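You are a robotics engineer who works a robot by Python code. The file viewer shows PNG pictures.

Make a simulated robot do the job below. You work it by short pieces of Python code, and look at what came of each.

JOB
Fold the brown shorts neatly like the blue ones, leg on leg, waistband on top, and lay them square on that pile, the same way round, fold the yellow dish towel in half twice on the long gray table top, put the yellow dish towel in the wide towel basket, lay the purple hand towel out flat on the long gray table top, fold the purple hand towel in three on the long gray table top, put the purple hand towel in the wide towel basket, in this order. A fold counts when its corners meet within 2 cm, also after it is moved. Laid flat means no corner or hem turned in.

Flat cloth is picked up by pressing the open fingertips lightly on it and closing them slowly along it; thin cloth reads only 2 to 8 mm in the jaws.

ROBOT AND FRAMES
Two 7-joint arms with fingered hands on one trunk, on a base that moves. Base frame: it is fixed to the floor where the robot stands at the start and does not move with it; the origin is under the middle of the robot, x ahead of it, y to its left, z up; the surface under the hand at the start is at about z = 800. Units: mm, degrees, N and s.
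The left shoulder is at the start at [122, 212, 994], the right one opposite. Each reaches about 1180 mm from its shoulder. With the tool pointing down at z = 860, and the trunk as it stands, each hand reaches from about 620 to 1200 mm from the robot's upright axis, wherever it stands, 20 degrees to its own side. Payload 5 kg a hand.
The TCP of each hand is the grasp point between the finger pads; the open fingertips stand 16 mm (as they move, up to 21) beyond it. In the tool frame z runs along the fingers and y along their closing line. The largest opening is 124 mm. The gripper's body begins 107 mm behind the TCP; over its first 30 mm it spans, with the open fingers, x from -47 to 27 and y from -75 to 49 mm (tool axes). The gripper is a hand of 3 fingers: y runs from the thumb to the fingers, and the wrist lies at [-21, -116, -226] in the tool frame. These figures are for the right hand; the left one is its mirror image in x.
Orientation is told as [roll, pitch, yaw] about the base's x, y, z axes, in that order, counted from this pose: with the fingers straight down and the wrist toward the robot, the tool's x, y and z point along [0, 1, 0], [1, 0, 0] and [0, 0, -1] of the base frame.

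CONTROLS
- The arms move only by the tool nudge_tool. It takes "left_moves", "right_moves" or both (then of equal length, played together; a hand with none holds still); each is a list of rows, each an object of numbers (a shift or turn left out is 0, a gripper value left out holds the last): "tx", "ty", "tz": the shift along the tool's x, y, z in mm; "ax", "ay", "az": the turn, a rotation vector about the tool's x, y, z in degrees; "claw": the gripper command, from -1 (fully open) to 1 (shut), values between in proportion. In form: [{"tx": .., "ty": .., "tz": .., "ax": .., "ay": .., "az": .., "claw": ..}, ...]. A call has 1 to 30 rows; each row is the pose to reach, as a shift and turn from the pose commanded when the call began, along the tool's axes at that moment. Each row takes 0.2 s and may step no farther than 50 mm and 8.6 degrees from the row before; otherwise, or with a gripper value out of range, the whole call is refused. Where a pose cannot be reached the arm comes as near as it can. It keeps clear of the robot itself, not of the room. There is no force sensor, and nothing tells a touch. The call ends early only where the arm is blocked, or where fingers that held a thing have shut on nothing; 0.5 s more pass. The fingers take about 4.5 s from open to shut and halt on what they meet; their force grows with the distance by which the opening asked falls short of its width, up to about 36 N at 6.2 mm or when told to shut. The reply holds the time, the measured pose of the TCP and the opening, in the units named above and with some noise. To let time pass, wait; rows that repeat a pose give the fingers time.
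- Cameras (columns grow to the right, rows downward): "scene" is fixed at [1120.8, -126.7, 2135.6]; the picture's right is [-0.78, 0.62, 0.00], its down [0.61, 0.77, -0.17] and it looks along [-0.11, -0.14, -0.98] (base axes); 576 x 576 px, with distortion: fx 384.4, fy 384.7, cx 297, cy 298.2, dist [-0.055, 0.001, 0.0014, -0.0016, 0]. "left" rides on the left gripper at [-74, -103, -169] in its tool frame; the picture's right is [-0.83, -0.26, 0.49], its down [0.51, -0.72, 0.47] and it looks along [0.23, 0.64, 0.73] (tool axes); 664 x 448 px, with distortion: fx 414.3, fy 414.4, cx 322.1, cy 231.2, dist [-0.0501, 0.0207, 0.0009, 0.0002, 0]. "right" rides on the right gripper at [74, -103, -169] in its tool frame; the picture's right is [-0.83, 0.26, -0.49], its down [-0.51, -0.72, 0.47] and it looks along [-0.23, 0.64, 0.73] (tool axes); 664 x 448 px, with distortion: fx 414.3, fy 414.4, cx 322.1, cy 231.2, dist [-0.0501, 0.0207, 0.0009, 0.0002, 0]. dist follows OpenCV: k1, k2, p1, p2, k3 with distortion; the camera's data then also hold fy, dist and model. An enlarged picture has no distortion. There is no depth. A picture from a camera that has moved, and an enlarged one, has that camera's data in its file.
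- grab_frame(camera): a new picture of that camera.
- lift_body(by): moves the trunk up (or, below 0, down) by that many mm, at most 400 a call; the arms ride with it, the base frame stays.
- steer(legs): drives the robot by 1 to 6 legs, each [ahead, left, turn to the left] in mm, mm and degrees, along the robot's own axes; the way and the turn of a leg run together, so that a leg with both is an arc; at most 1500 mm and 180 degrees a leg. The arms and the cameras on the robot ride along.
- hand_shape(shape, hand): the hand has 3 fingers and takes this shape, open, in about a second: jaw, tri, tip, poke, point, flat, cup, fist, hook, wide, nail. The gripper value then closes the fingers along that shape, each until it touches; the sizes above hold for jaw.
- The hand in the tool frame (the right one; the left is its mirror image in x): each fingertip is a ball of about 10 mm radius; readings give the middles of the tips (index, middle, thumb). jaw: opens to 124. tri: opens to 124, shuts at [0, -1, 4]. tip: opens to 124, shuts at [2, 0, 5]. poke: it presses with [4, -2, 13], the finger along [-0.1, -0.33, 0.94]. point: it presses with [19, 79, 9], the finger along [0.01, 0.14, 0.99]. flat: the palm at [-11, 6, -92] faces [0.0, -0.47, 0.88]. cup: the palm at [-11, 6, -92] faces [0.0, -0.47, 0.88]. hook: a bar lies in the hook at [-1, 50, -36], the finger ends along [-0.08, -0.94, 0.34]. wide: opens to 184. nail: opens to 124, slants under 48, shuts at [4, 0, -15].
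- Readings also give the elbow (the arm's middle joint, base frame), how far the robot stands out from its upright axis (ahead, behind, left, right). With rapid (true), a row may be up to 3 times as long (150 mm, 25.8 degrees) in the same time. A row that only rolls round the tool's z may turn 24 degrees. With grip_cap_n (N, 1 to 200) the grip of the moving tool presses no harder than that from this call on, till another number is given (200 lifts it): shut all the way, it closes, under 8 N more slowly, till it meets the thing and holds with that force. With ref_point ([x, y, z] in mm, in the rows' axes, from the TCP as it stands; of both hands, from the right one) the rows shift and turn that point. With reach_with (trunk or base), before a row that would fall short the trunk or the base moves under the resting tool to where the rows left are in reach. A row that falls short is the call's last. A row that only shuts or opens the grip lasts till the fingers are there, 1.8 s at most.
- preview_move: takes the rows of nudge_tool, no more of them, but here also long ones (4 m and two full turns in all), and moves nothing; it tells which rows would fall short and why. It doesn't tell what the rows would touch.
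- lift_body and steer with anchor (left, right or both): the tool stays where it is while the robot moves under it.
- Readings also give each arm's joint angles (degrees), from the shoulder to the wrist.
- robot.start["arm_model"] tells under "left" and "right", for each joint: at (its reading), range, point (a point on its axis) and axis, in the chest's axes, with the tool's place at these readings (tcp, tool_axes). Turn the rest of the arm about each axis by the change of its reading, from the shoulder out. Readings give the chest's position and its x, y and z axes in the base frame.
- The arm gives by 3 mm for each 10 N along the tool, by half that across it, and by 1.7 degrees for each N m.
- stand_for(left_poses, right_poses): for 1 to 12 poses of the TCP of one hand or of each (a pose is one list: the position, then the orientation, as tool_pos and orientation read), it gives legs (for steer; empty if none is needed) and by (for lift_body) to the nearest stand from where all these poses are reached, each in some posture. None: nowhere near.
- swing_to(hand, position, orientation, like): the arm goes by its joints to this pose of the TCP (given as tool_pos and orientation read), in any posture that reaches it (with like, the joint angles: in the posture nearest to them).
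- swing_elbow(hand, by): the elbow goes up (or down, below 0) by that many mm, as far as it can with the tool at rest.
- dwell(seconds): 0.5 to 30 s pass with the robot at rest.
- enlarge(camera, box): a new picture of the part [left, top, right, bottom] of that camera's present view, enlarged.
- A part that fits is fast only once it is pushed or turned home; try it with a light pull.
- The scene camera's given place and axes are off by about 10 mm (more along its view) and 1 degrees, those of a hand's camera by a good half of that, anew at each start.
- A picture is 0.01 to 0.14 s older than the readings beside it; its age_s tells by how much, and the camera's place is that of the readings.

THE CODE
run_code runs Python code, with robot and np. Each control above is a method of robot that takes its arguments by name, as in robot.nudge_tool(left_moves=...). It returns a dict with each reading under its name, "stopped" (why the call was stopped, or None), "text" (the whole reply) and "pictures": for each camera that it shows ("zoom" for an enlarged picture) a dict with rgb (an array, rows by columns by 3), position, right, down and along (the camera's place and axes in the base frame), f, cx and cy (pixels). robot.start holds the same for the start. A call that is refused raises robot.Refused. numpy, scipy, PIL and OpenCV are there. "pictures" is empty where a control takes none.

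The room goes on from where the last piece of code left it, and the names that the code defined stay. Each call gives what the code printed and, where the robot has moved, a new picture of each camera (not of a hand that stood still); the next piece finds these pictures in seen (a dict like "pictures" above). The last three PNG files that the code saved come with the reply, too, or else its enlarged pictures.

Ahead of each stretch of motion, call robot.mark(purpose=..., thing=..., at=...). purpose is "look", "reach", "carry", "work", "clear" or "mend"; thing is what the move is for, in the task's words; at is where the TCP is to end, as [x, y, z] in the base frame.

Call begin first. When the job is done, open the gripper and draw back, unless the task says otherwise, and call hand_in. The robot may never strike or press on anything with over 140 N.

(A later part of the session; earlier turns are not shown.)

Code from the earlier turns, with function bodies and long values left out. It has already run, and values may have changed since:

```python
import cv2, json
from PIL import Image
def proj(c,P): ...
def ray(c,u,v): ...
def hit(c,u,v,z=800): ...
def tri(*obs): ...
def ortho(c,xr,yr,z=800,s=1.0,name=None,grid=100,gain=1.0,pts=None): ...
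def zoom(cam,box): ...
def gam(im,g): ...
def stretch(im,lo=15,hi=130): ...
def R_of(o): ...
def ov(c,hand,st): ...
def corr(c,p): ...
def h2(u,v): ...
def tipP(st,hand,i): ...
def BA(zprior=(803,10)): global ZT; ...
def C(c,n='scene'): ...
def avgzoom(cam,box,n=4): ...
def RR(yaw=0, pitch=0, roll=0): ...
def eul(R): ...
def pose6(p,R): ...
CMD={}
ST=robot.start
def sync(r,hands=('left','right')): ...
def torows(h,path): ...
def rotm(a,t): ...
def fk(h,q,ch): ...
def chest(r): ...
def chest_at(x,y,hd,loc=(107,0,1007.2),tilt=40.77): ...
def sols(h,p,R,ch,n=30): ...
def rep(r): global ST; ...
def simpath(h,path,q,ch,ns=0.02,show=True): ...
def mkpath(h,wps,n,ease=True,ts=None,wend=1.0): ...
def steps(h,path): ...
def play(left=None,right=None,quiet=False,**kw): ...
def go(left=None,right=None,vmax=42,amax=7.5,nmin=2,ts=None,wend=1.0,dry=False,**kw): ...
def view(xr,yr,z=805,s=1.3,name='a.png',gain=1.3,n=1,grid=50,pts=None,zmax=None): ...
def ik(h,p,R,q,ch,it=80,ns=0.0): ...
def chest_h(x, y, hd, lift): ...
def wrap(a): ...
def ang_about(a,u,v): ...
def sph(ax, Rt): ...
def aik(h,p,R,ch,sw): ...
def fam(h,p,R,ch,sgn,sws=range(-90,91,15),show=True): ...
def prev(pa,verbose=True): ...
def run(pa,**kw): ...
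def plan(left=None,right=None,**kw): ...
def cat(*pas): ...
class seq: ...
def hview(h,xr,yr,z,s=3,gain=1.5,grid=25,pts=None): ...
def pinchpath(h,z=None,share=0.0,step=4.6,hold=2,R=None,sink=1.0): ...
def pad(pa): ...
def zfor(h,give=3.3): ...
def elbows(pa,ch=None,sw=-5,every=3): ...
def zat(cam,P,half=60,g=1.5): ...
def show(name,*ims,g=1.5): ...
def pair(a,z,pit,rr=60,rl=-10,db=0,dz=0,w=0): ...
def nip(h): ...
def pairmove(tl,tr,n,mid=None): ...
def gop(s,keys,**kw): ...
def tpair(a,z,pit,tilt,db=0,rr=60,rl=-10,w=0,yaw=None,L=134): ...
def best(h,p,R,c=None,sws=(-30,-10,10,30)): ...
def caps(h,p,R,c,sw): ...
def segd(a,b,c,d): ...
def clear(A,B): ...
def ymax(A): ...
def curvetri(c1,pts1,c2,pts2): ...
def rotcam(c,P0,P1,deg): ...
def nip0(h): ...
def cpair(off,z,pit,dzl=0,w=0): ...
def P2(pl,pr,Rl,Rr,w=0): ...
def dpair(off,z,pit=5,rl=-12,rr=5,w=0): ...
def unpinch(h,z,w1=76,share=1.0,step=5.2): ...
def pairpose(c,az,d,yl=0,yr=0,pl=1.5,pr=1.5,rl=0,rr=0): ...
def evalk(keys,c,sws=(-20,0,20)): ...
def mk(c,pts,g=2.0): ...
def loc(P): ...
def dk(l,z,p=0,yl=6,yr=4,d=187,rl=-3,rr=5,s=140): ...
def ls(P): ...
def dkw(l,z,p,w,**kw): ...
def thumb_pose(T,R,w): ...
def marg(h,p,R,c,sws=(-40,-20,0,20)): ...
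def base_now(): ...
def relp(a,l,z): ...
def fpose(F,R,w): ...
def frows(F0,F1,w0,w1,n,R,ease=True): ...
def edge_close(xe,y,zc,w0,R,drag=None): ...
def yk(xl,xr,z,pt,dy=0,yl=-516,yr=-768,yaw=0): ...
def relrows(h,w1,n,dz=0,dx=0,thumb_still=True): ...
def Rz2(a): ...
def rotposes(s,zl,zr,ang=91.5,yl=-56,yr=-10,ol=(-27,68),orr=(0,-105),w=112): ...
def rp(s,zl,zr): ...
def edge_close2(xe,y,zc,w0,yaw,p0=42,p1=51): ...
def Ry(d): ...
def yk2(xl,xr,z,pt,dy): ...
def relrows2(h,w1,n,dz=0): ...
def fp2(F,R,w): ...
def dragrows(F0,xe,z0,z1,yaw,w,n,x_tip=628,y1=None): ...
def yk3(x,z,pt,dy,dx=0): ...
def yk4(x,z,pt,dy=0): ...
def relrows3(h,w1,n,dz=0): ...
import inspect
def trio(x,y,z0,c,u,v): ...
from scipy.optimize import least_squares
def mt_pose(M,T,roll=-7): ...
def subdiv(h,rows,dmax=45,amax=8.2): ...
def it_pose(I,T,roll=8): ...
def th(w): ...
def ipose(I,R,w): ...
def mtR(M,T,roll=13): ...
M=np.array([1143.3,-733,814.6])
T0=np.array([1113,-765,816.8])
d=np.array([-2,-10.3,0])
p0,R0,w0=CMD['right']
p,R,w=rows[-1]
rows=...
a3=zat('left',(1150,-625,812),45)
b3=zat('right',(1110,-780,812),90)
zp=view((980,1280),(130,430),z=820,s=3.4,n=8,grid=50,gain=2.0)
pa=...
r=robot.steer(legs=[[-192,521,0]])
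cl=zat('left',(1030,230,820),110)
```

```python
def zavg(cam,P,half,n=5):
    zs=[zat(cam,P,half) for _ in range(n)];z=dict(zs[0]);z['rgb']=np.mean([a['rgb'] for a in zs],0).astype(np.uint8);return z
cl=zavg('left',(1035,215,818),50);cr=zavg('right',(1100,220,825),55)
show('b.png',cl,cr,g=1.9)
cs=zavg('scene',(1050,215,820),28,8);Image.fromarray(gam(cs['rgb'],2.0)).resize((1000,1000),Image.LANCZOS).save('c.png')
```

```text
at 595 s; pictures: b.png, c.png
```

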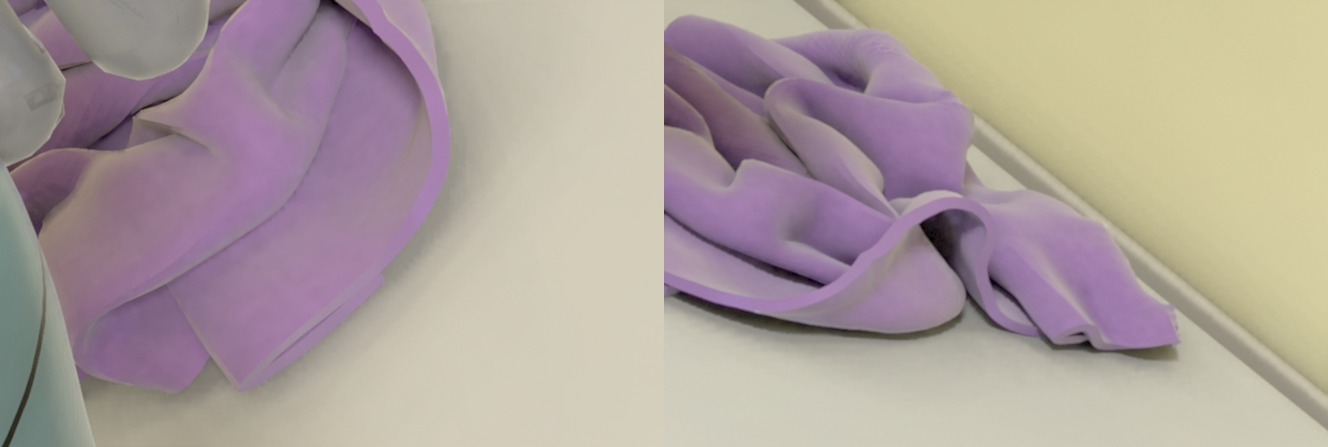

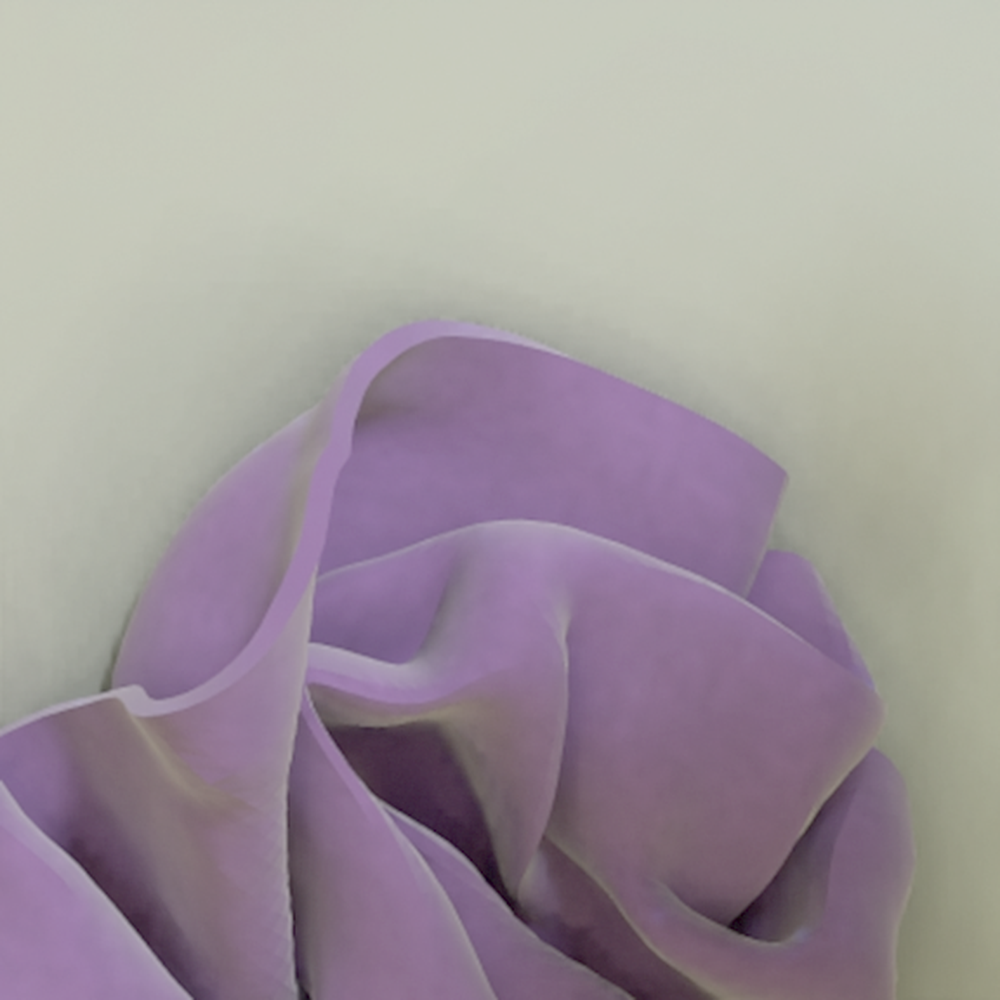

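```python
cl=zavg('left',(1020,218,812),26,6);cr=zavg('right',(1190,185,815),28,6)
show('b.png',cl,cr,g=2.0)
cl2=zavg('left',(1150,190,825),45,5);cr2=zavg('right',(1060,215,825),35,5)
show('c.png',cl2,cr2,g=2.0)
```

```text
at 595 s; pictures: b.png, c.png
```

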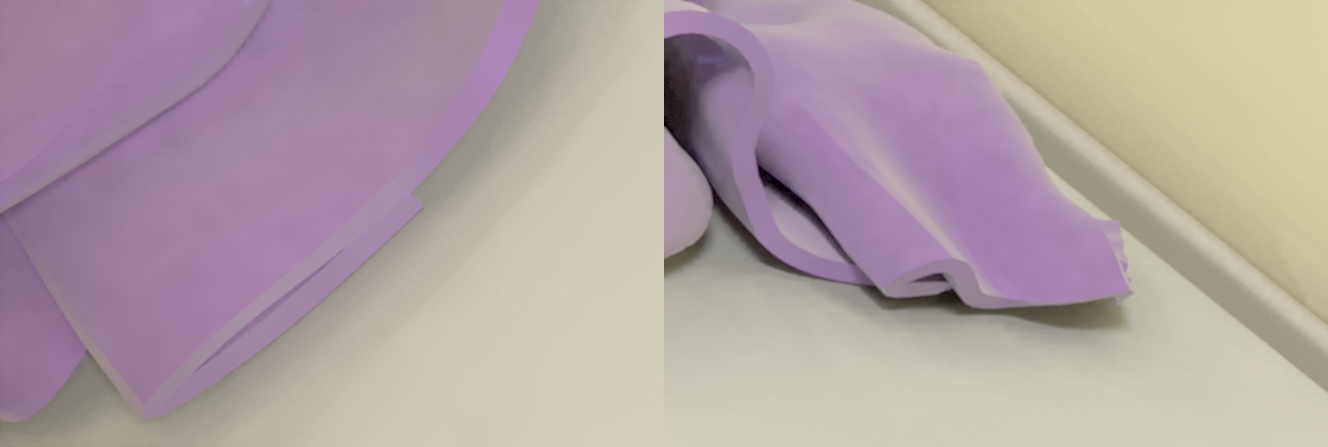

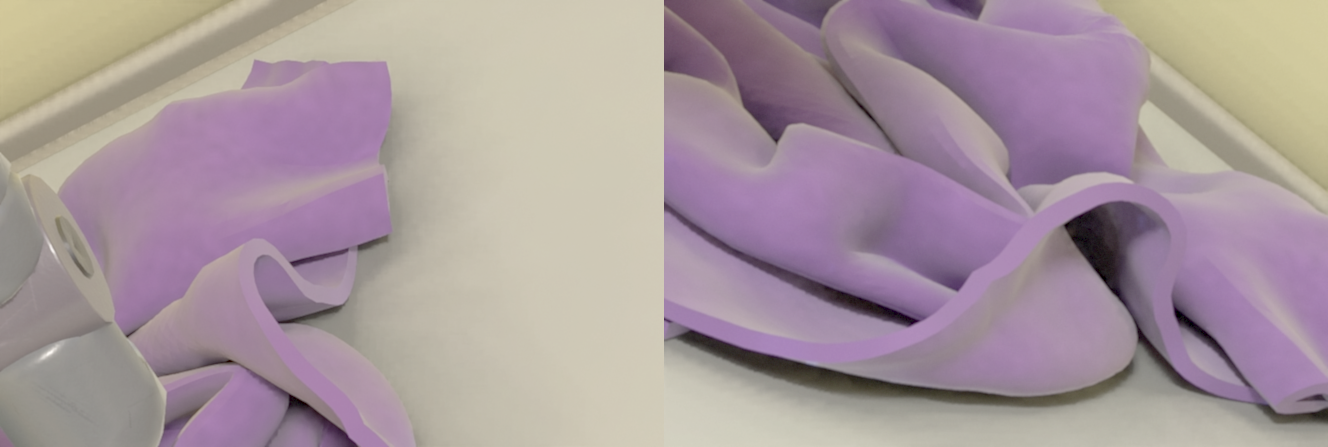

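```python
cl=zavg('left',(1055,205,820),55,4);cr=zavg('right',(1050,205,825),45,4);cs=zavg('scene',(1055,205,820),26,6)
def epi(cA,uv,cB,zs=(803,815,830,845,860)): return [tuple(proj(cB,hit(cA,*uv,z)).round().astype(int)) for z in zs]
from PIL import ImageDraw
def draw(c,ptsets,g=2.0):
    im=Image.fromarray(gam(c['rgb'],g));d=ImageDraw.Draw(im)
    for k,ps in enumerate(ptsets):
        d.line([tuple(p) for p in ps],fill=(255,0,0),width=1)
        for j,p in enumerate(ps): d.ellipse([p[0]-2,p[1]-2,p[0]+2,p[1]+2],outline=(0,0,255))
        d.text((ps[0][0]+3,ps[0][1]),str(k),fill=(255,0,0))
    return np.array(im)
rim=[(1005,242),(1016,214),(1030,190),(1045,179),(1062,183),(1082,199),(1105,204)]
sets=lambda c:[[tuple(proj(c,hit(zp,*proj(zp,np.array([x,y,820.])),z)).round().astype(int)) for z in (803,815,830,845,860)] for x,y in rim]
show('b.png',draw(cl,sets(cl)),draw(cr,sets(cr)))
```

```text
at 595 s; pictures: b.png
```

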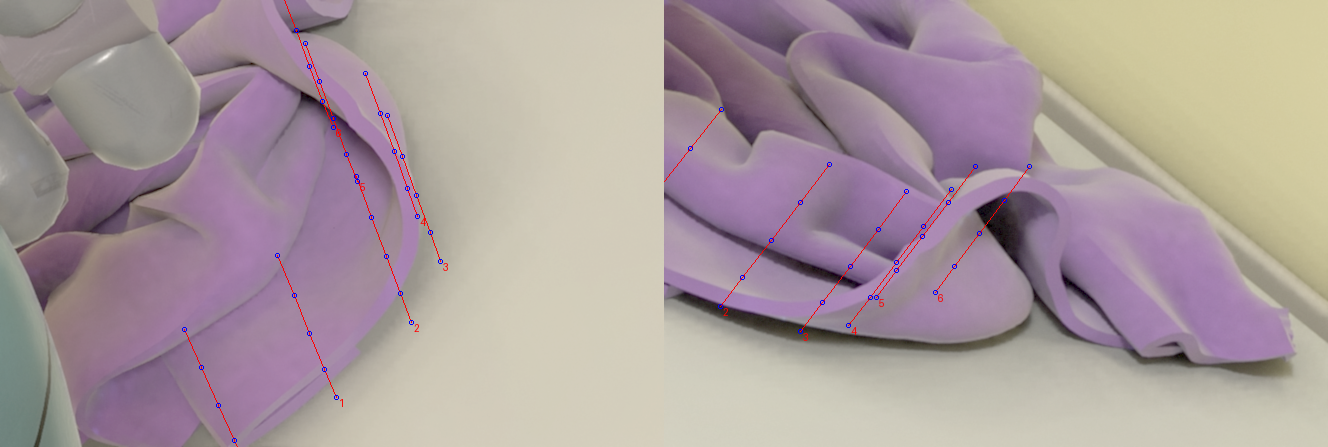

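```python
rimR=np.array([(-40,275),(0,286),(60,300),(110,308),(160,308),(195,296),(230,270),(260,236),(290,205),(330,185)],float)
tt=np.linspace(0,len(rimR)-1,400);RRm=np.c_[np.interp(tt,range(len(rimR)),rimR[:,0]),np.interp(tt,range(len(rimR)),rimR[:,1])]
for uv in ((345,340),(385,292),(405,255),(412,215),(404,170),(378,133),(340,103),(310,68)):
    best=min(((tri((cl,*uv),(cr,u,v))) for u,v in RRm),key=lambda t:t[1][0]);print(uv,best[0].round(1),best[1])
for uv in ((245,445),(360,350),(290,215),(325,150),(225,310)): print(uv,hit(cl,*uv,808).round(),hit(cl,*uv,825).round())
```

```text
(345, 340) [1038.7  218.4  792. ] [0.0, 0.0]
(385, 292) [1043.6  201.5  799.3] [0.0, 0.0]
(405, 255) [1048.5  191.8  805. ] [0.1, 0.1]
(412, 215) [1054.9  185.3  812. ] [0.0, 0.0]
(404, 170) [1060.7  181.1  823.5] [0.0, 0.0]
(378, 133) [1068.1  183.1  832.9] [0.0, 0.0]
(340, 103) [1079.4  190.7  837.7] [0.0, 0.0]
(310, 68) [1089.5  195.1  844.4] [0.0, 0.0]
(245, 445) [1007.  244.  808.] [995. 235. 825.]
(360, 350) [1022.  208.  808.] [1010.  200.  825.]
(290, 215) [1075.  223.  808.] [1060.  215.  825.]
(325, 150) [1093.  210.  808.] [1077.  202.  825.]
(225, 310) [1051.  247.  808.] [1037.  238.  825.]
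at 595 s; pictures: none, as the robot has not moved
```

```python
robot.mark(purpose='reach',thing='purple hand towel',at=[1040,172,868])
Rg=RR(52,37);ng=np.array([np.cos(np.radians(52)),np.sin(np.radians(52)),0])
Tg=np.array([1046,178,816.5])
pre=thumb_pose(Tg-ng*32+[0,0,32],Rg,36)
pa=plan(left=[(np.array([975,150,950.]),RR(32,24),52),pre]);print(len(pa['left']),pre[0])
for sw in (-30,-10,10): 
    f=fam('left',pre[0],Rg,chest(ST),-1,[sw],False);print(sw,[(int(a[2]),a[3].round()) for a in f])
print(prev(pa))
```

```text
9 [1039.02  169.06  868.45]
-30 [(33, array([ 485.,  196., 1021.]))]
-10 [(31, array([ 509.,  218., 1082.]))]
10 [(32, array([ 533.,  217., 1147.]))]
9 rows: every row is in reach
True
at 595 s; pictures: scene
```

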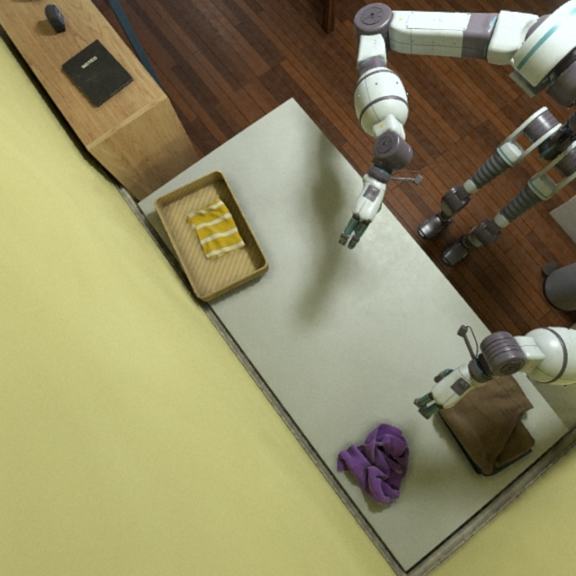

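```python
r=run(pa)
print([tipP(ST,'left',i).round(1) for i in range(3)])
cl3=zavg('left',(1055,190,825),110,3);cr3=zavg('right',(1045,190,830),60,3)
pts=[hit(cl,*uv,z) for uv in ((412,215),(404,170)) for z in (812,822,832,842)]
im=draw(cl3,[[tuple(proj(cl3,hit(cl,*uv,z)).round().astype(int)) for z in (805,815,825,835,845)] for uv in ((385,292),(405,255),(412,215),(404,170),(378,133),(340,103))])
show('b.png',im,gam(cr3['rgb'],2.0))
```

```text
{"left joints allow a turn about the tool's z of": [160.0, -50.0]}
t 597.8 stopped None
left [1039.9, 168.9, 867.8] [-0.1, -36.9, 51.9] w 34.8 err [ 0.9 -0.2 -0.6] q [81.7, 22.9, -62.2, 60.1, -17.0, -81.5, 92.2] el [489.0, 200.9, 1031.9] tips [[-9.2, 26.9, 5.5], [16.9, 27.3, 4.7], [0.4, -28.0, 2.1]]
right [782.3, -329.4, 1039.1] [0.3, -30.0, 20.0] w 49.6 err [ 0.3 -0.9 -0.1] q [78.7, 59.9, -59.4, 124.0, 25.4, -48.8, 54.9] el [331.1, -779.1, 1122.9] tips [[9.3, 34.3, 4.6], [-15.9, 33.9, 5.7], [-1.0, -36.3, 2.7]]
base [36.9, -170.4, 0.4] chest [84.3, -170.1, 1273.9] [0.9072, 0.0042, -0.4207] [-457.0, 106.0]
[array([1062.5,  182.7,  879.6]), array([1041.8,  198.7,  880.4]), array([1026.6,  152.5,  849.3])]
at 598 s; pictures: scene, left, b.png
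```

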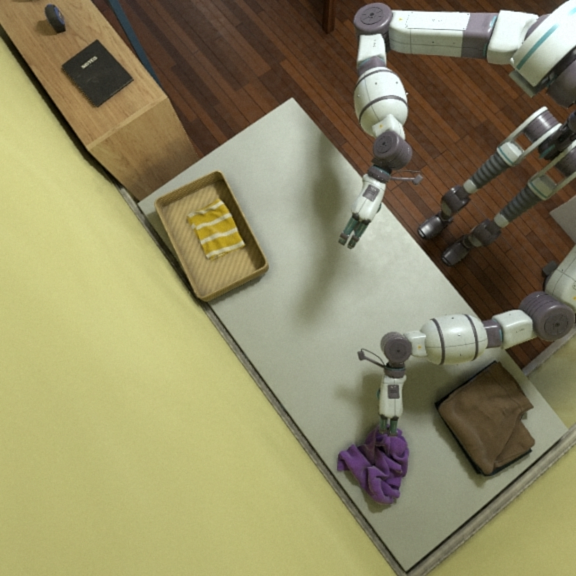

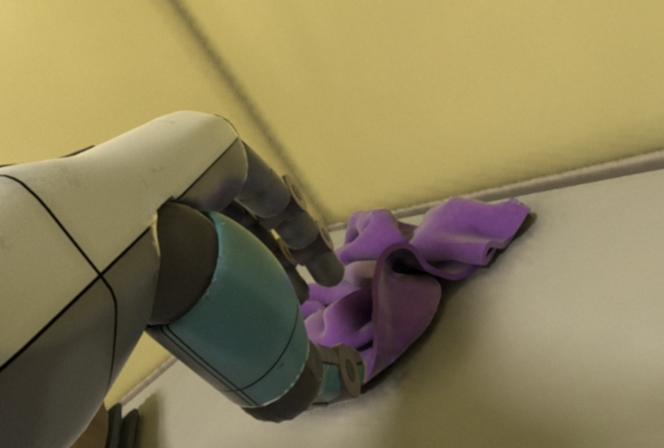

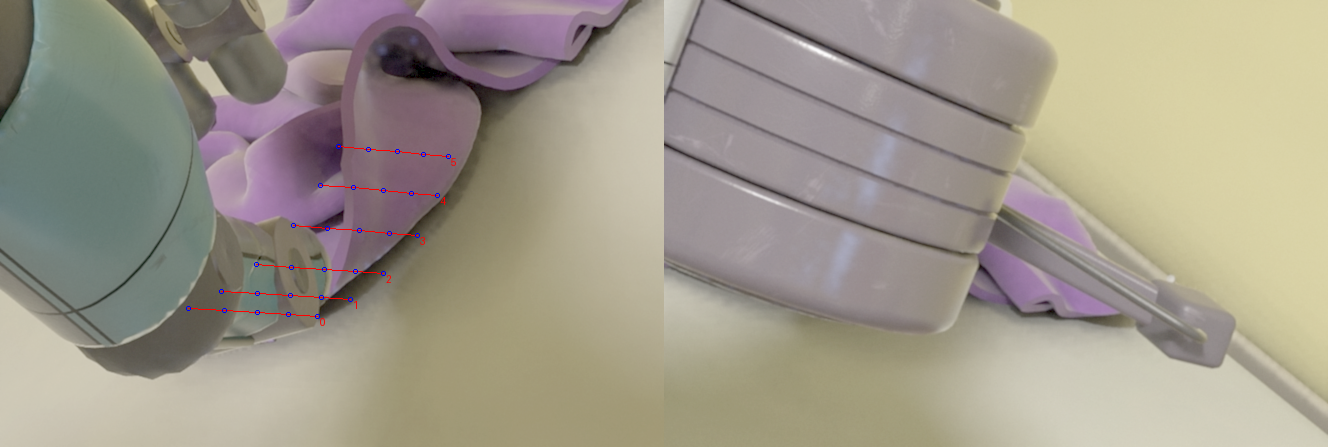

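```python
for uv,z in (((405,255),815),((412,215),821),((404,170),829),((378,133),836)): print(hit(cl,*uv,z).round(1))
Pm=(hit(cl,412,215,821)+hit(cl,404,170,829))/2
Rg=RR(60,36);ng=np.array([np.cos(np.radians(60)),np.sin(np.radians(60)),0])
Tg=np.array([Pm[0],Pm[1],816.6])+ng*1;print(Tg)
rows=[thumb_pose(Tg-ng*28+[0,0,18],RR(56,37),35),thumb_pose(Tg-ng*21+[0,0,5],Rg,34),thumb_pose(Tg-ng*13+[0,0,0.5],Rg,33),thumb_pose(Tg-ng*6,Rg,31),thumb_pose(Tg-ng*1,Rg,27)]
rows+=[thumb_pose(Tg,Rg,w) for w in (22,17,12,7,2,0,0,0)]
robot.mark(purpose='reach',thing='purple hand towel',at=list(rows[-1][0].round()))
r=run({'left':rows})
cl4=zavg('left',(1055,190,825),110,2);zp2=view((980,1130),(130,280),z=820,s=4,n=3,grid=50,gain=2.0)
show('b.png',cl4,g=2.0)
```

```text
[1040.7  188.1  815. ]
[1047.4  182.   821. ]
[1055.9  179.1  829. ]
[1065.2  181.9  836. ]
[1052.17  181.43  816.6 ]
{"left joints allow a turn about the tool's z of": [140.0, -20.0]}
t 600.9 stopped None
left [1056.9, 186.8, 825.6] [0.1, -36.1, 59.8] w 2.2 err [ 1.5 -0.2 -0. ] q [83.8, 14.6, -60.9, 41.3, -19.1, -79.1, 97.4] el [512.9, 133.9, 1037.0] tips [[-10.3, 11.7, 3.9], [13.8, 1.1, 0.0], [-1.9, -2.8, -0.2]]
right [782.4, -329.4, 1039.1] [0.3, -30.0, 20.0] w 49.6 err [ 0.4 -0.9 -0.1] q [78.7, 59.9, -59.4, 124.0, 25.4, -48.8, 54.9] el [331.1, -779.1, 1122.9] tips [[9.3, 34.3, 4.6], [-15.9, 33.9, 5.7], [-1.0, -36.3, 2.7]]
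base [36.9, -170.4, 0.4] chest [84.4, -170.2, 1273.9] [0.9072, 0.0042, -0.4207] [-457.0, 106.0]
at 601 s; pictures: scene, left, a.png, b.png
```

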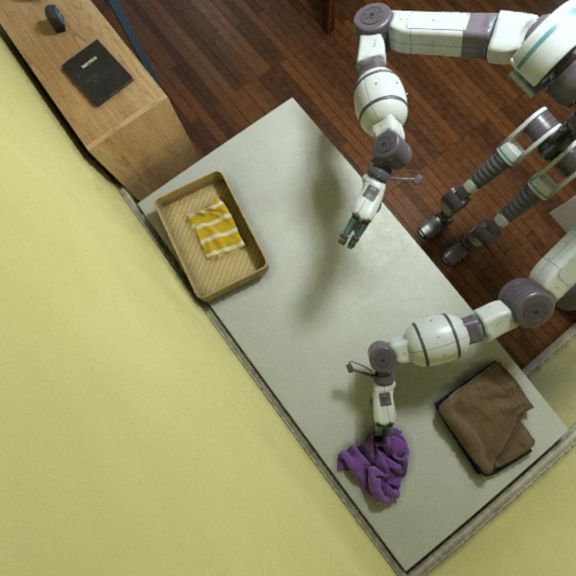

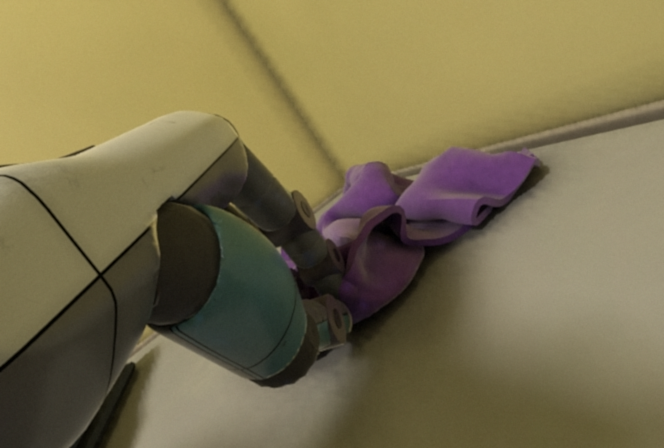

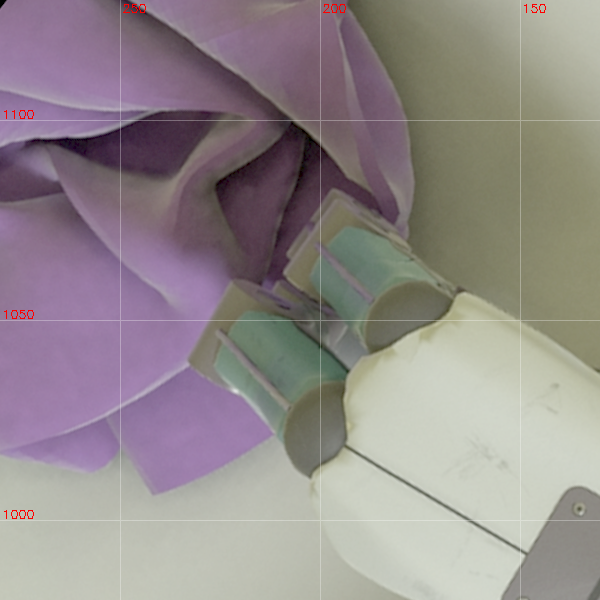

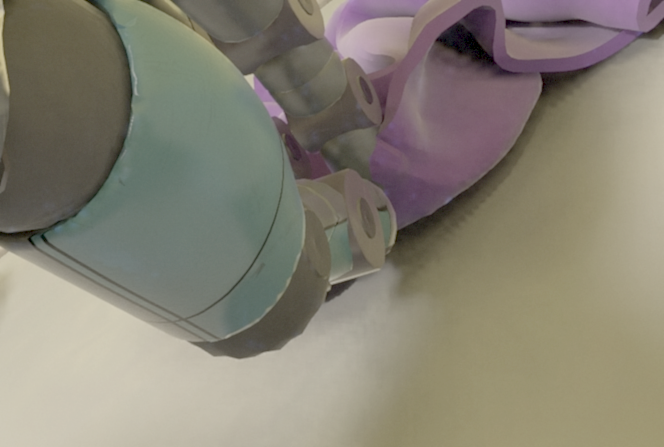

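```python
robot.mark(purpose='carry',thing='purple hand towel',at=[880,-60,1370])
p0=CMD['left'][0]
pa=plan(left=[(p0+[-2,-8,70],RR(57,37),0),(np.array([1030,125,1050.]),RR(42,44),0),(np.array([960,40,1240.]),RR(18,56),0),(np.array([880,-60,1370.]),RR(-5,66),0)],
        right=[(np.array([786,-326,1045.]),RR(23,34),50),(np.array([790,-320,1055.]),RR(28,40),50),(np.array([795,-312,1068.]),RR(34,48),50),(np.array([800,-305,1080.]),RR(40,55),50)],vmax=40)
print(len(pa['left']));elbows(pa);print(evalk(list(zip(pa['left'],pa['right']))[::4]+[(pa['left'][-1],pa['right'][-1])],chest(ST)))
r=run(pa)
robot.dwell(seconds=0.8)
cr=C(robot.grab_frame(camera='right')['pictures']['right'],'right');cl=C(robot.grab_frame(camera='left')['pictures']['left'],'left')
show('b.png',cl,cr,g=1.8)
cs=zavg('scene',(880,-60,1150),75,3);Image.fromarray(gam(cs['rgb'],1.9)).resize((900,900),Image.LANCZOS).save('c.png')
```

```text
21
left (margin, elbow y) [(32, 165), (28, 216), (26, 263), (29, 307), (34, 342), (32, 365), (28, 376), (26, 378)]
right (margin, elbow y) [(19, -790), (20, -793), (21, -796), (22, -798), (23, -800), (25, -799), (27, -798), (27, -798)]
[(32, 19, 250, 236, 166), (27, 20, 219, 304, 234), (27, 21, 202, 363, 293), (34, 23, 226, 414, 344), (31, 26, 243, 441, 371), (26, 27, 261, 450, 380), (26, 27, 261, 450, 380)]
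{"left joints allow a turn about the tool's z of": [70.0, -130.0], "right joints allow a turn about the tool's z of": [130.0, -270.0]}
t 605.8 stopped None
left [881.0, -60.5, 1369.0] [0.4, -65.9, -5.4] w 0.0 err [ 1.  -0.5 -1. ] q [98.6, 43.5, -57.8, 117.5, -3.8, -62.2, 69.5] el [459.0, 351.0, 1179.1] tips [[-8.6, 11.1, 5.2], [15.2, 0.0, 0.2], [-0.8, -3.1, 1.1]]
right [800.2, -305.7, 1079.7] [0.3, -54.7, 39.8] w 49.7 err [ 0.2 -0.7 -0.3] q [66.2, 60.1, -49.4, 116.1, 10.7, -7.9, 57.5] el [296.1, -782.2, 1082.1] tips [[9.3, 34.3, 4.6], [-15.9, 33.9, 5.7], [-1.0, -36.3, 2.7]]
base [36.9, -170.4, 0.4] chest [85.0, -169.9, 1272.5] [0.9062, 0.0041, -0.4229] [-457.0, 106.0]
at 610 s; pictures: scene, right, left, b.png, c.png
```

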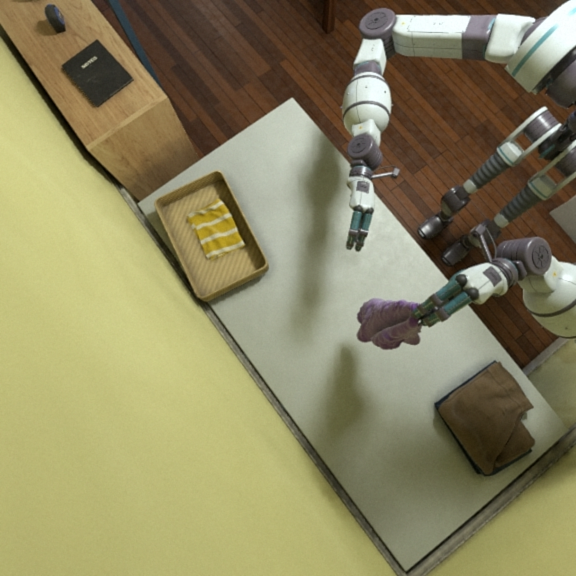

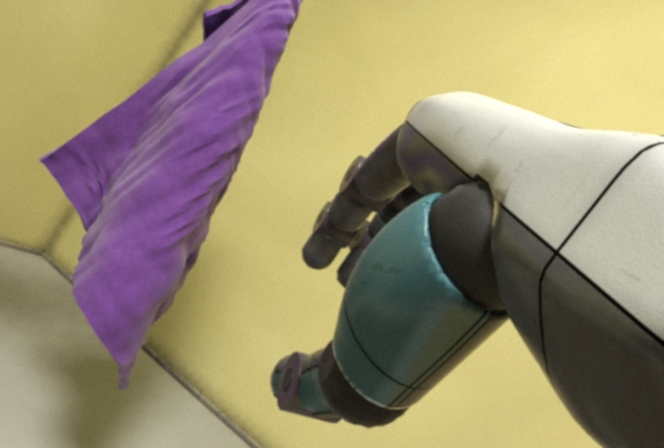

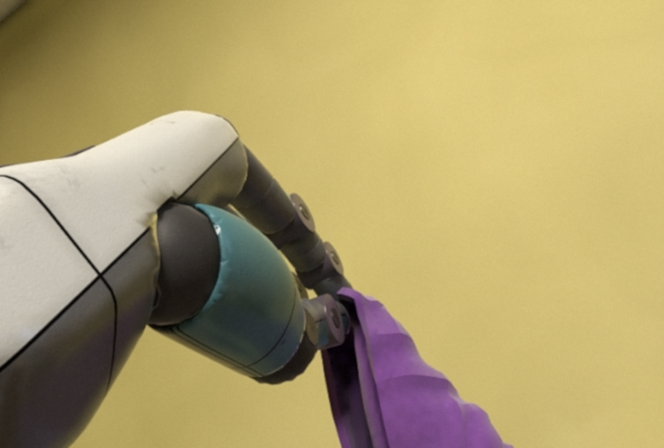

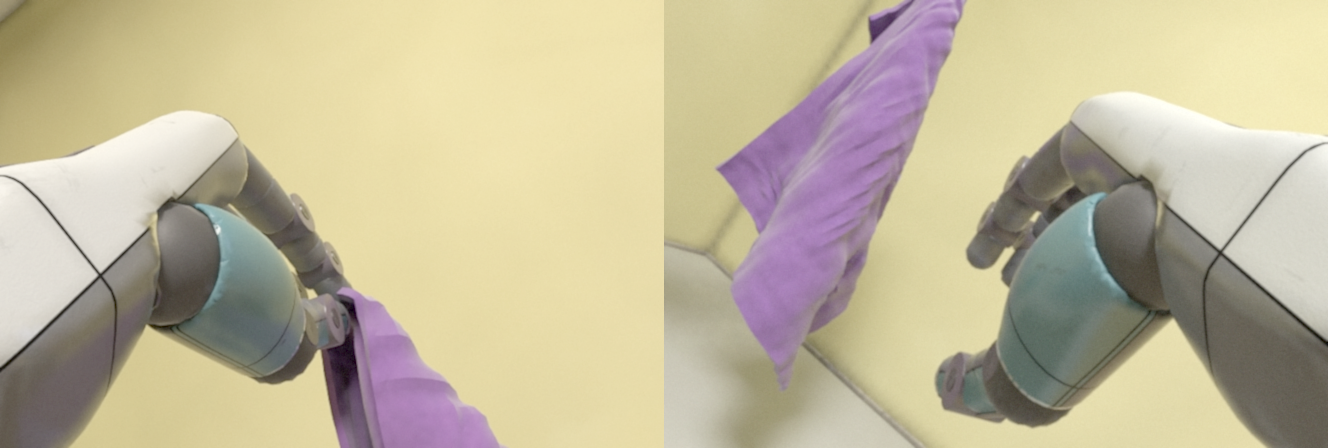

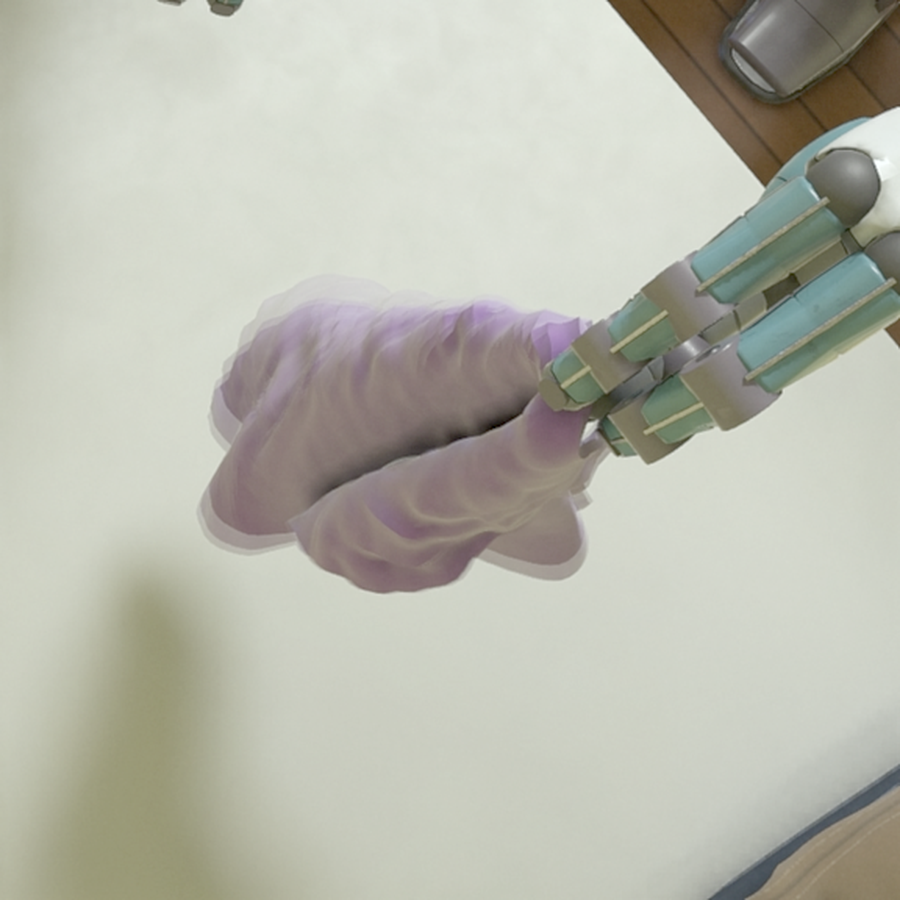

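```python
robot.dwell(seconds=2)
def upright(c,yaw,W=700,H=900,f=700,pitch=0,g=1.9):
    # re-project a picture into a level virtual camera at the same place
    a=np.radians(yaw);t=np.radians(pitch);al=np.array([np.cos(a)*np.cos(t),np.sin(a)*np.cos(t),np.sin(t)]);ri=np.array([np.sin(a),-np.cos(a),0]);dn=np.cross(al,ri)
    u,v=np.meshgrid(np.arange(W),np.arange(H));D=al+((u-W/2)/f)[...,None]*ri+((v-H/2)/f)[...,None]*dn
    uv=proj(c,np.array(c['position'])+400*D.reshape(-1,3)).reshape(H,W,2).astype(np.float32)
    im=cv2.remap(gam(c['rgb'],g),uv[...,0],uv[...,1],cv2.INTER_CUBIC)
    return dict(rgb=im,position=c['position'],right=ri,down=dn,along=al,f=f,cx=W/2,cy=H/2,fy=f)
import cv2
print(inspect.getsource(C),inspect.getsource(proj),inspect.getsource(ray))
cr=C(robot.grab_frame(camera='right')['pictures']['right'],'right')
cs=zat('scene',(880,-60,1150),75)
Image.fromarray(gam(cs['rgb'],1.9)).resize((900,900),Image.LANCZOS).save('c.png')
U=upright(cr,48);Image.fromarray(U['rgb']).save('b.png')
def vhit(c,u,v,P0):
    d=ray(c,u,v);o=np.array(c['position']);n=np.array(P0,float)-o;n[2]=0;n/=np.linalg.norm(n);return o+d*((np.array(P0)-o)@n)/(d@n)
for uv in ((205,12),(42,160),(124,388),(75,290),(88,230)): print(uv,vhit(cr,*uv,(885,-60,1200)).round())
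print(cr['position'])
```

```text
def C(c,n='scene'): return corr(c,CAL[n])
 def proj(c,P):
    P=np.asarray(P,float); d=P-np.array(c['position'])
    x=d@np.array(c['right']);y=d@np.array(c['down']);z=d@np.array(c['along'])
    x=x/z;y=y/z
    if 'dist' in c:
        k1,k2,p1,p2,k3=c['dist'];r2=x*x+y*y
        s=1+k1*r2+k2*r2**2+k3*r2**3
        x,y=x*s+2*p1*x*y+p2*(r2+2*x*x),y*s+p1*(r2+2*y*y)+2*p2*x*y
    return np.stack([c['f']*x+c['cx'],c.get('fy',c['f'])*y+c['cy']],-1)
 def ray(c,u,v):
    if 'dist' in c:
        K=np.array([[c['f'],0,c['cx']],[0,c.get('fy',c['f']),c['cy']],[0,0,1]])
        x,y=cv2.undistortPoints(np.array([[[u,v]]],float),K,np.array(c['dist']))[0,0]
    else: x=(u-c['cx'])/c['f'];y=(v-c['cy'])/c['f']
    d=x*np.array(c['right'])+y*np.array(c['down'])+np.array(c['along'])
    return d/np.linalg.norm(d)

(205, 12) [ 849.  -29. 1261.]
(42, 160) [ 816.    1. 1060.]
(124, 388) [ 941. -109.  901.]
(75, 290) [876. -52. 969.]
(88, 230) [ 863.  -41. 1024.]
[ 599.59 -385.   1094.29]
at 615 s; pictures: scene, c.png, b.png
```

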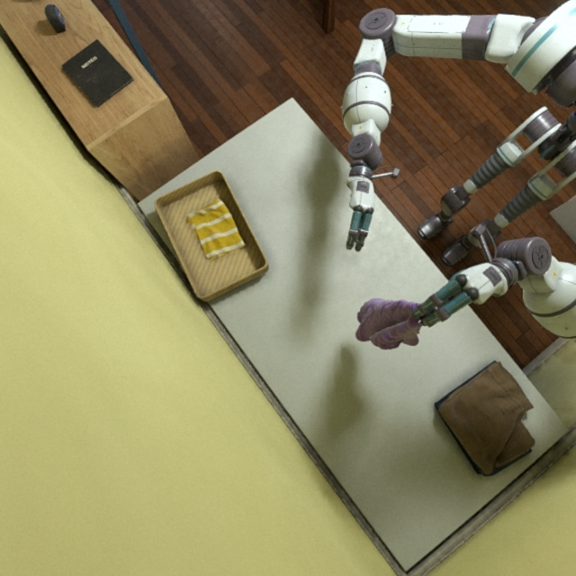

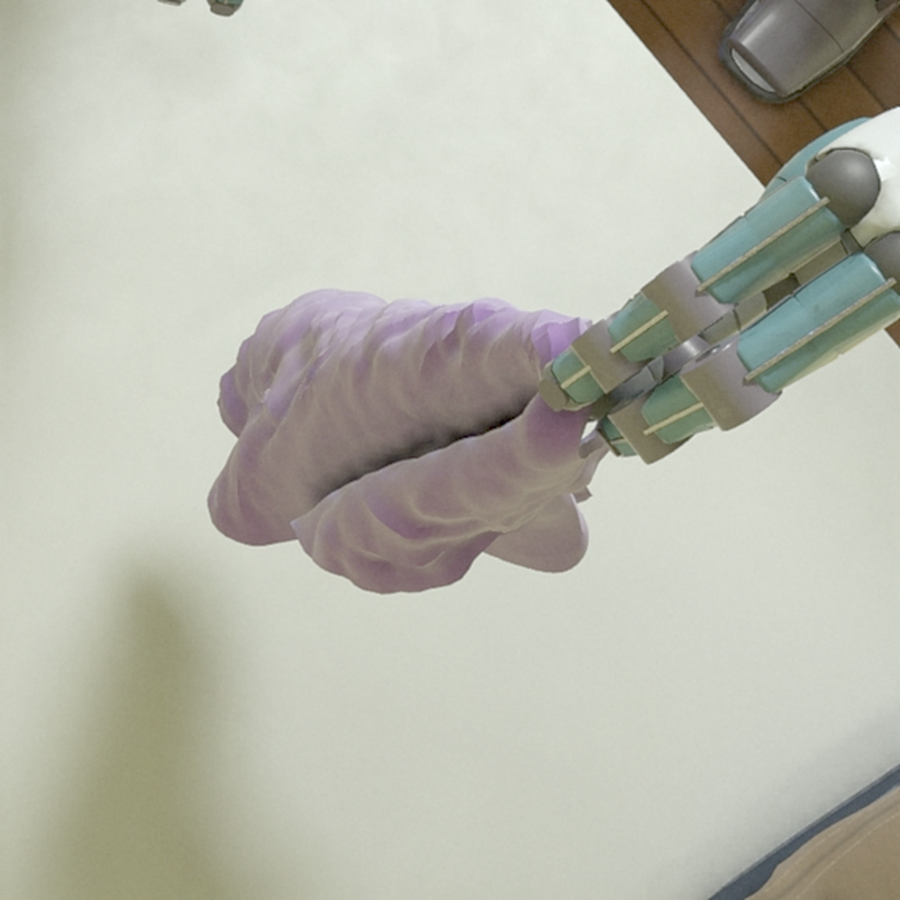

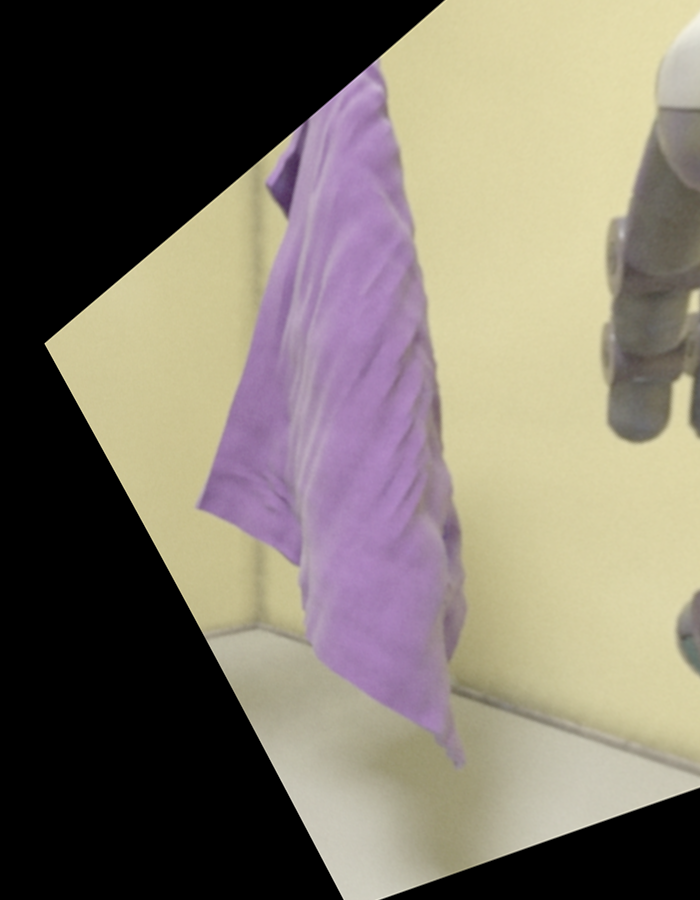

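```python
robot.mark(purpose='reach',thing='purple hand towel',at=[735,-185,1105])
pa=plan(right=[(np.array([755,-255,1092.]),RR(24,56),50),(np.array([735,-180,1105.]),RR(8,57),50)])
print(evalk([(CMD['left'],k) for k in pa['right'][::2]+[pa['right'][-1]]],chest(ST)))
r=run(pa)
cr0=cr;U0=U
cr=C(robot.grab_frame(camera='right')['pictures']['right'],'right')
cz=zat('right',(870,-40,1080),190)
U=upright(cr,15,W=600,H=1000,f=750);Image.fromarray(U['rgb']).save('b.png')
show('c.png',cz,zat('left',(880,-60,1280),110),g=2.0)
```

```text
[(26, 23, 246, 450, 380), (26, 13, 195, 450, 380), (26, 10, 149, 450, 380), (26, 10, 136, 450, 380)]
{"right joints allow a turn about the tool's z of": [120.0, -320.0]}
t 617.6 stopped None
left [881.0, -60.7, 1368.9] [0.5, -65.9, -5.4] w 0.0 err [ 1.  -0.7 -1.1] q [98.4, 43.5, -57.9, 117.4, -4.0, -62.1, 69.7] el [458.0, 351.1, 1178.9] tips [[-8.6, 11.1, 5.2], [15.2, 0.0, 0.2], [-0.8, -3.1, 1.1]]
right [736.0, -179.9, 1104.6] [0.1, -56.7, 8.0] w 49.7 err [ 1.   0.1 -0.4] q [53.1, 26.9, -43.6, 133.1, -26.2, -64.9, 51.9] el [334.0, -575.0, 892.0] tips [[9.3, 34.3, 4.6], [-15.9, 33.9, 5.7], [-1.0, -36.3, 2.7]]
base [36.9, -170.4, 0.4] chest [84.7, -170.2, 1274.1] [0.9071, 0.0042, -0.4209] [-457.0, 106.0]
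at 619 s; pictures: scene, right, b.png, c.png
```

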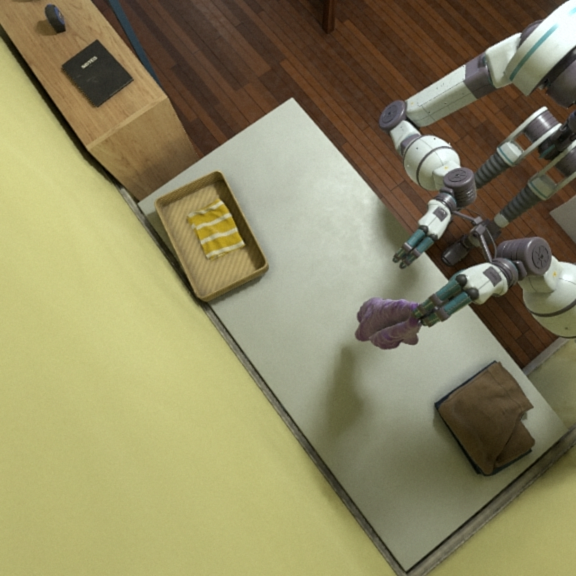

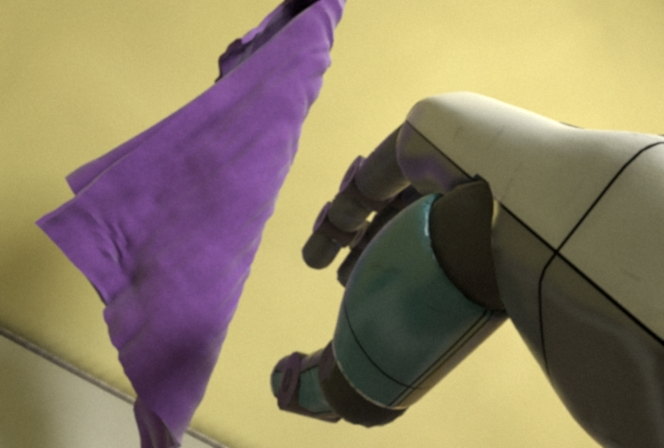

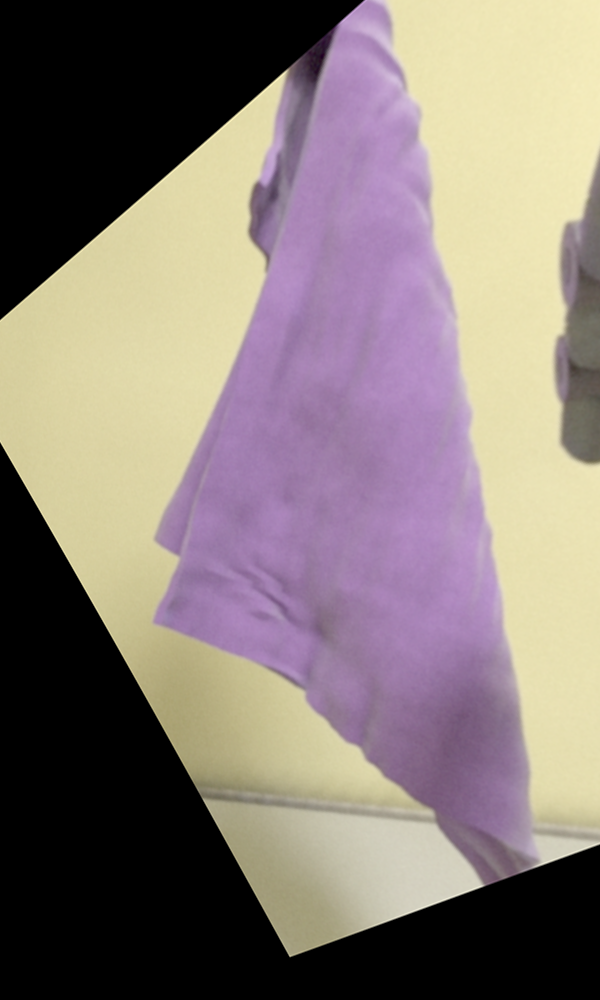

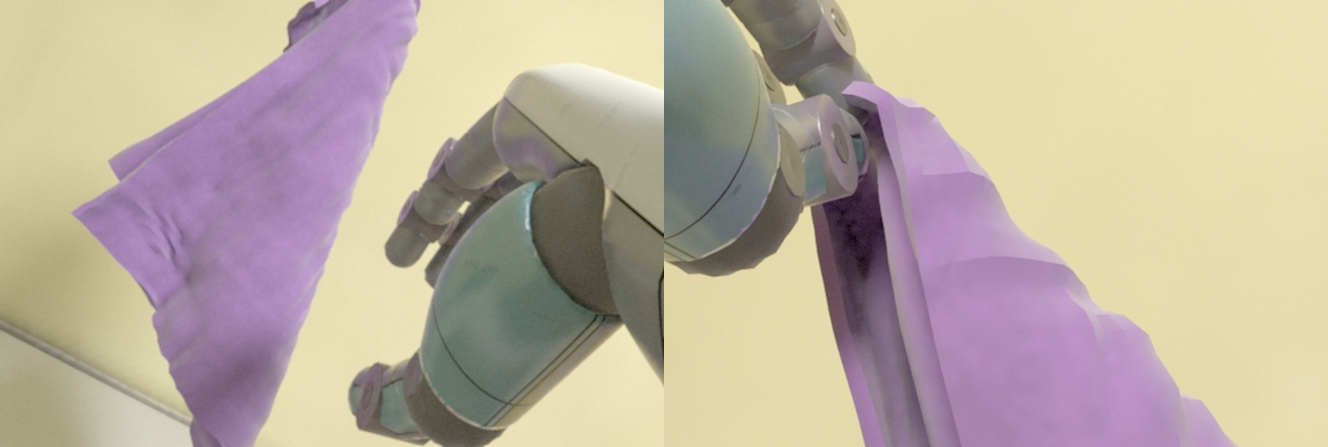

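```python
H=np.array([883,-60,1367.])
for n,uv in (('near',(37,223)),('behind',(66,179))):
    for uv0 in ((42,160),(75,290),(88,230)):
        P,e=tri((cr,*uv),(cr0,*uv0));print(n,uv0,P.round(),e,'dist',np.linalg.norm(P-H).round())
print(tri((cr,180,445),(cr0,128,365)),tri((cr,222,55),(cr0,205,12)))
z1=zat('right',(850,-30,1040),70);z2=zat('right',(860,-40,1240),70);show('b.png',z1,z2,g=2.0)
cs=zat('scene',(860,-30,1100),35);Image.fromarray(gam(cs['rgb'],2.0)).resize((900,900),Image.LANCZOS).save('c.png')
```

```text
near (42, 160) [ 815.   -1. 1060.] [0.4, 0.4] dist 320.0
near (75, 290) [937.  39. 989.] [51.5, 51.5] dist 394.0
near (88, 230) [ 938.   57. 1021.] [16.6, 16.6] dist 370.0
behind (42, 160) [ 814.   -2. 1077.] [16.7, 16.7] dist 303.0
behind (75, 290) [ 867.  -15. 1029.] [71.4, 71.4] dist 341.0
behind (88, 230) [ 911.   34. 1049.] [39.9, 39.9] dist 333.0
(array([ 868.78, -159.24,  955.82]), [1.1, 1.1]) (array([ 848.01,  -32.52, 1247.97]), [10.6, 10.6])
at 619 s; pictures: b.png, c.png
```

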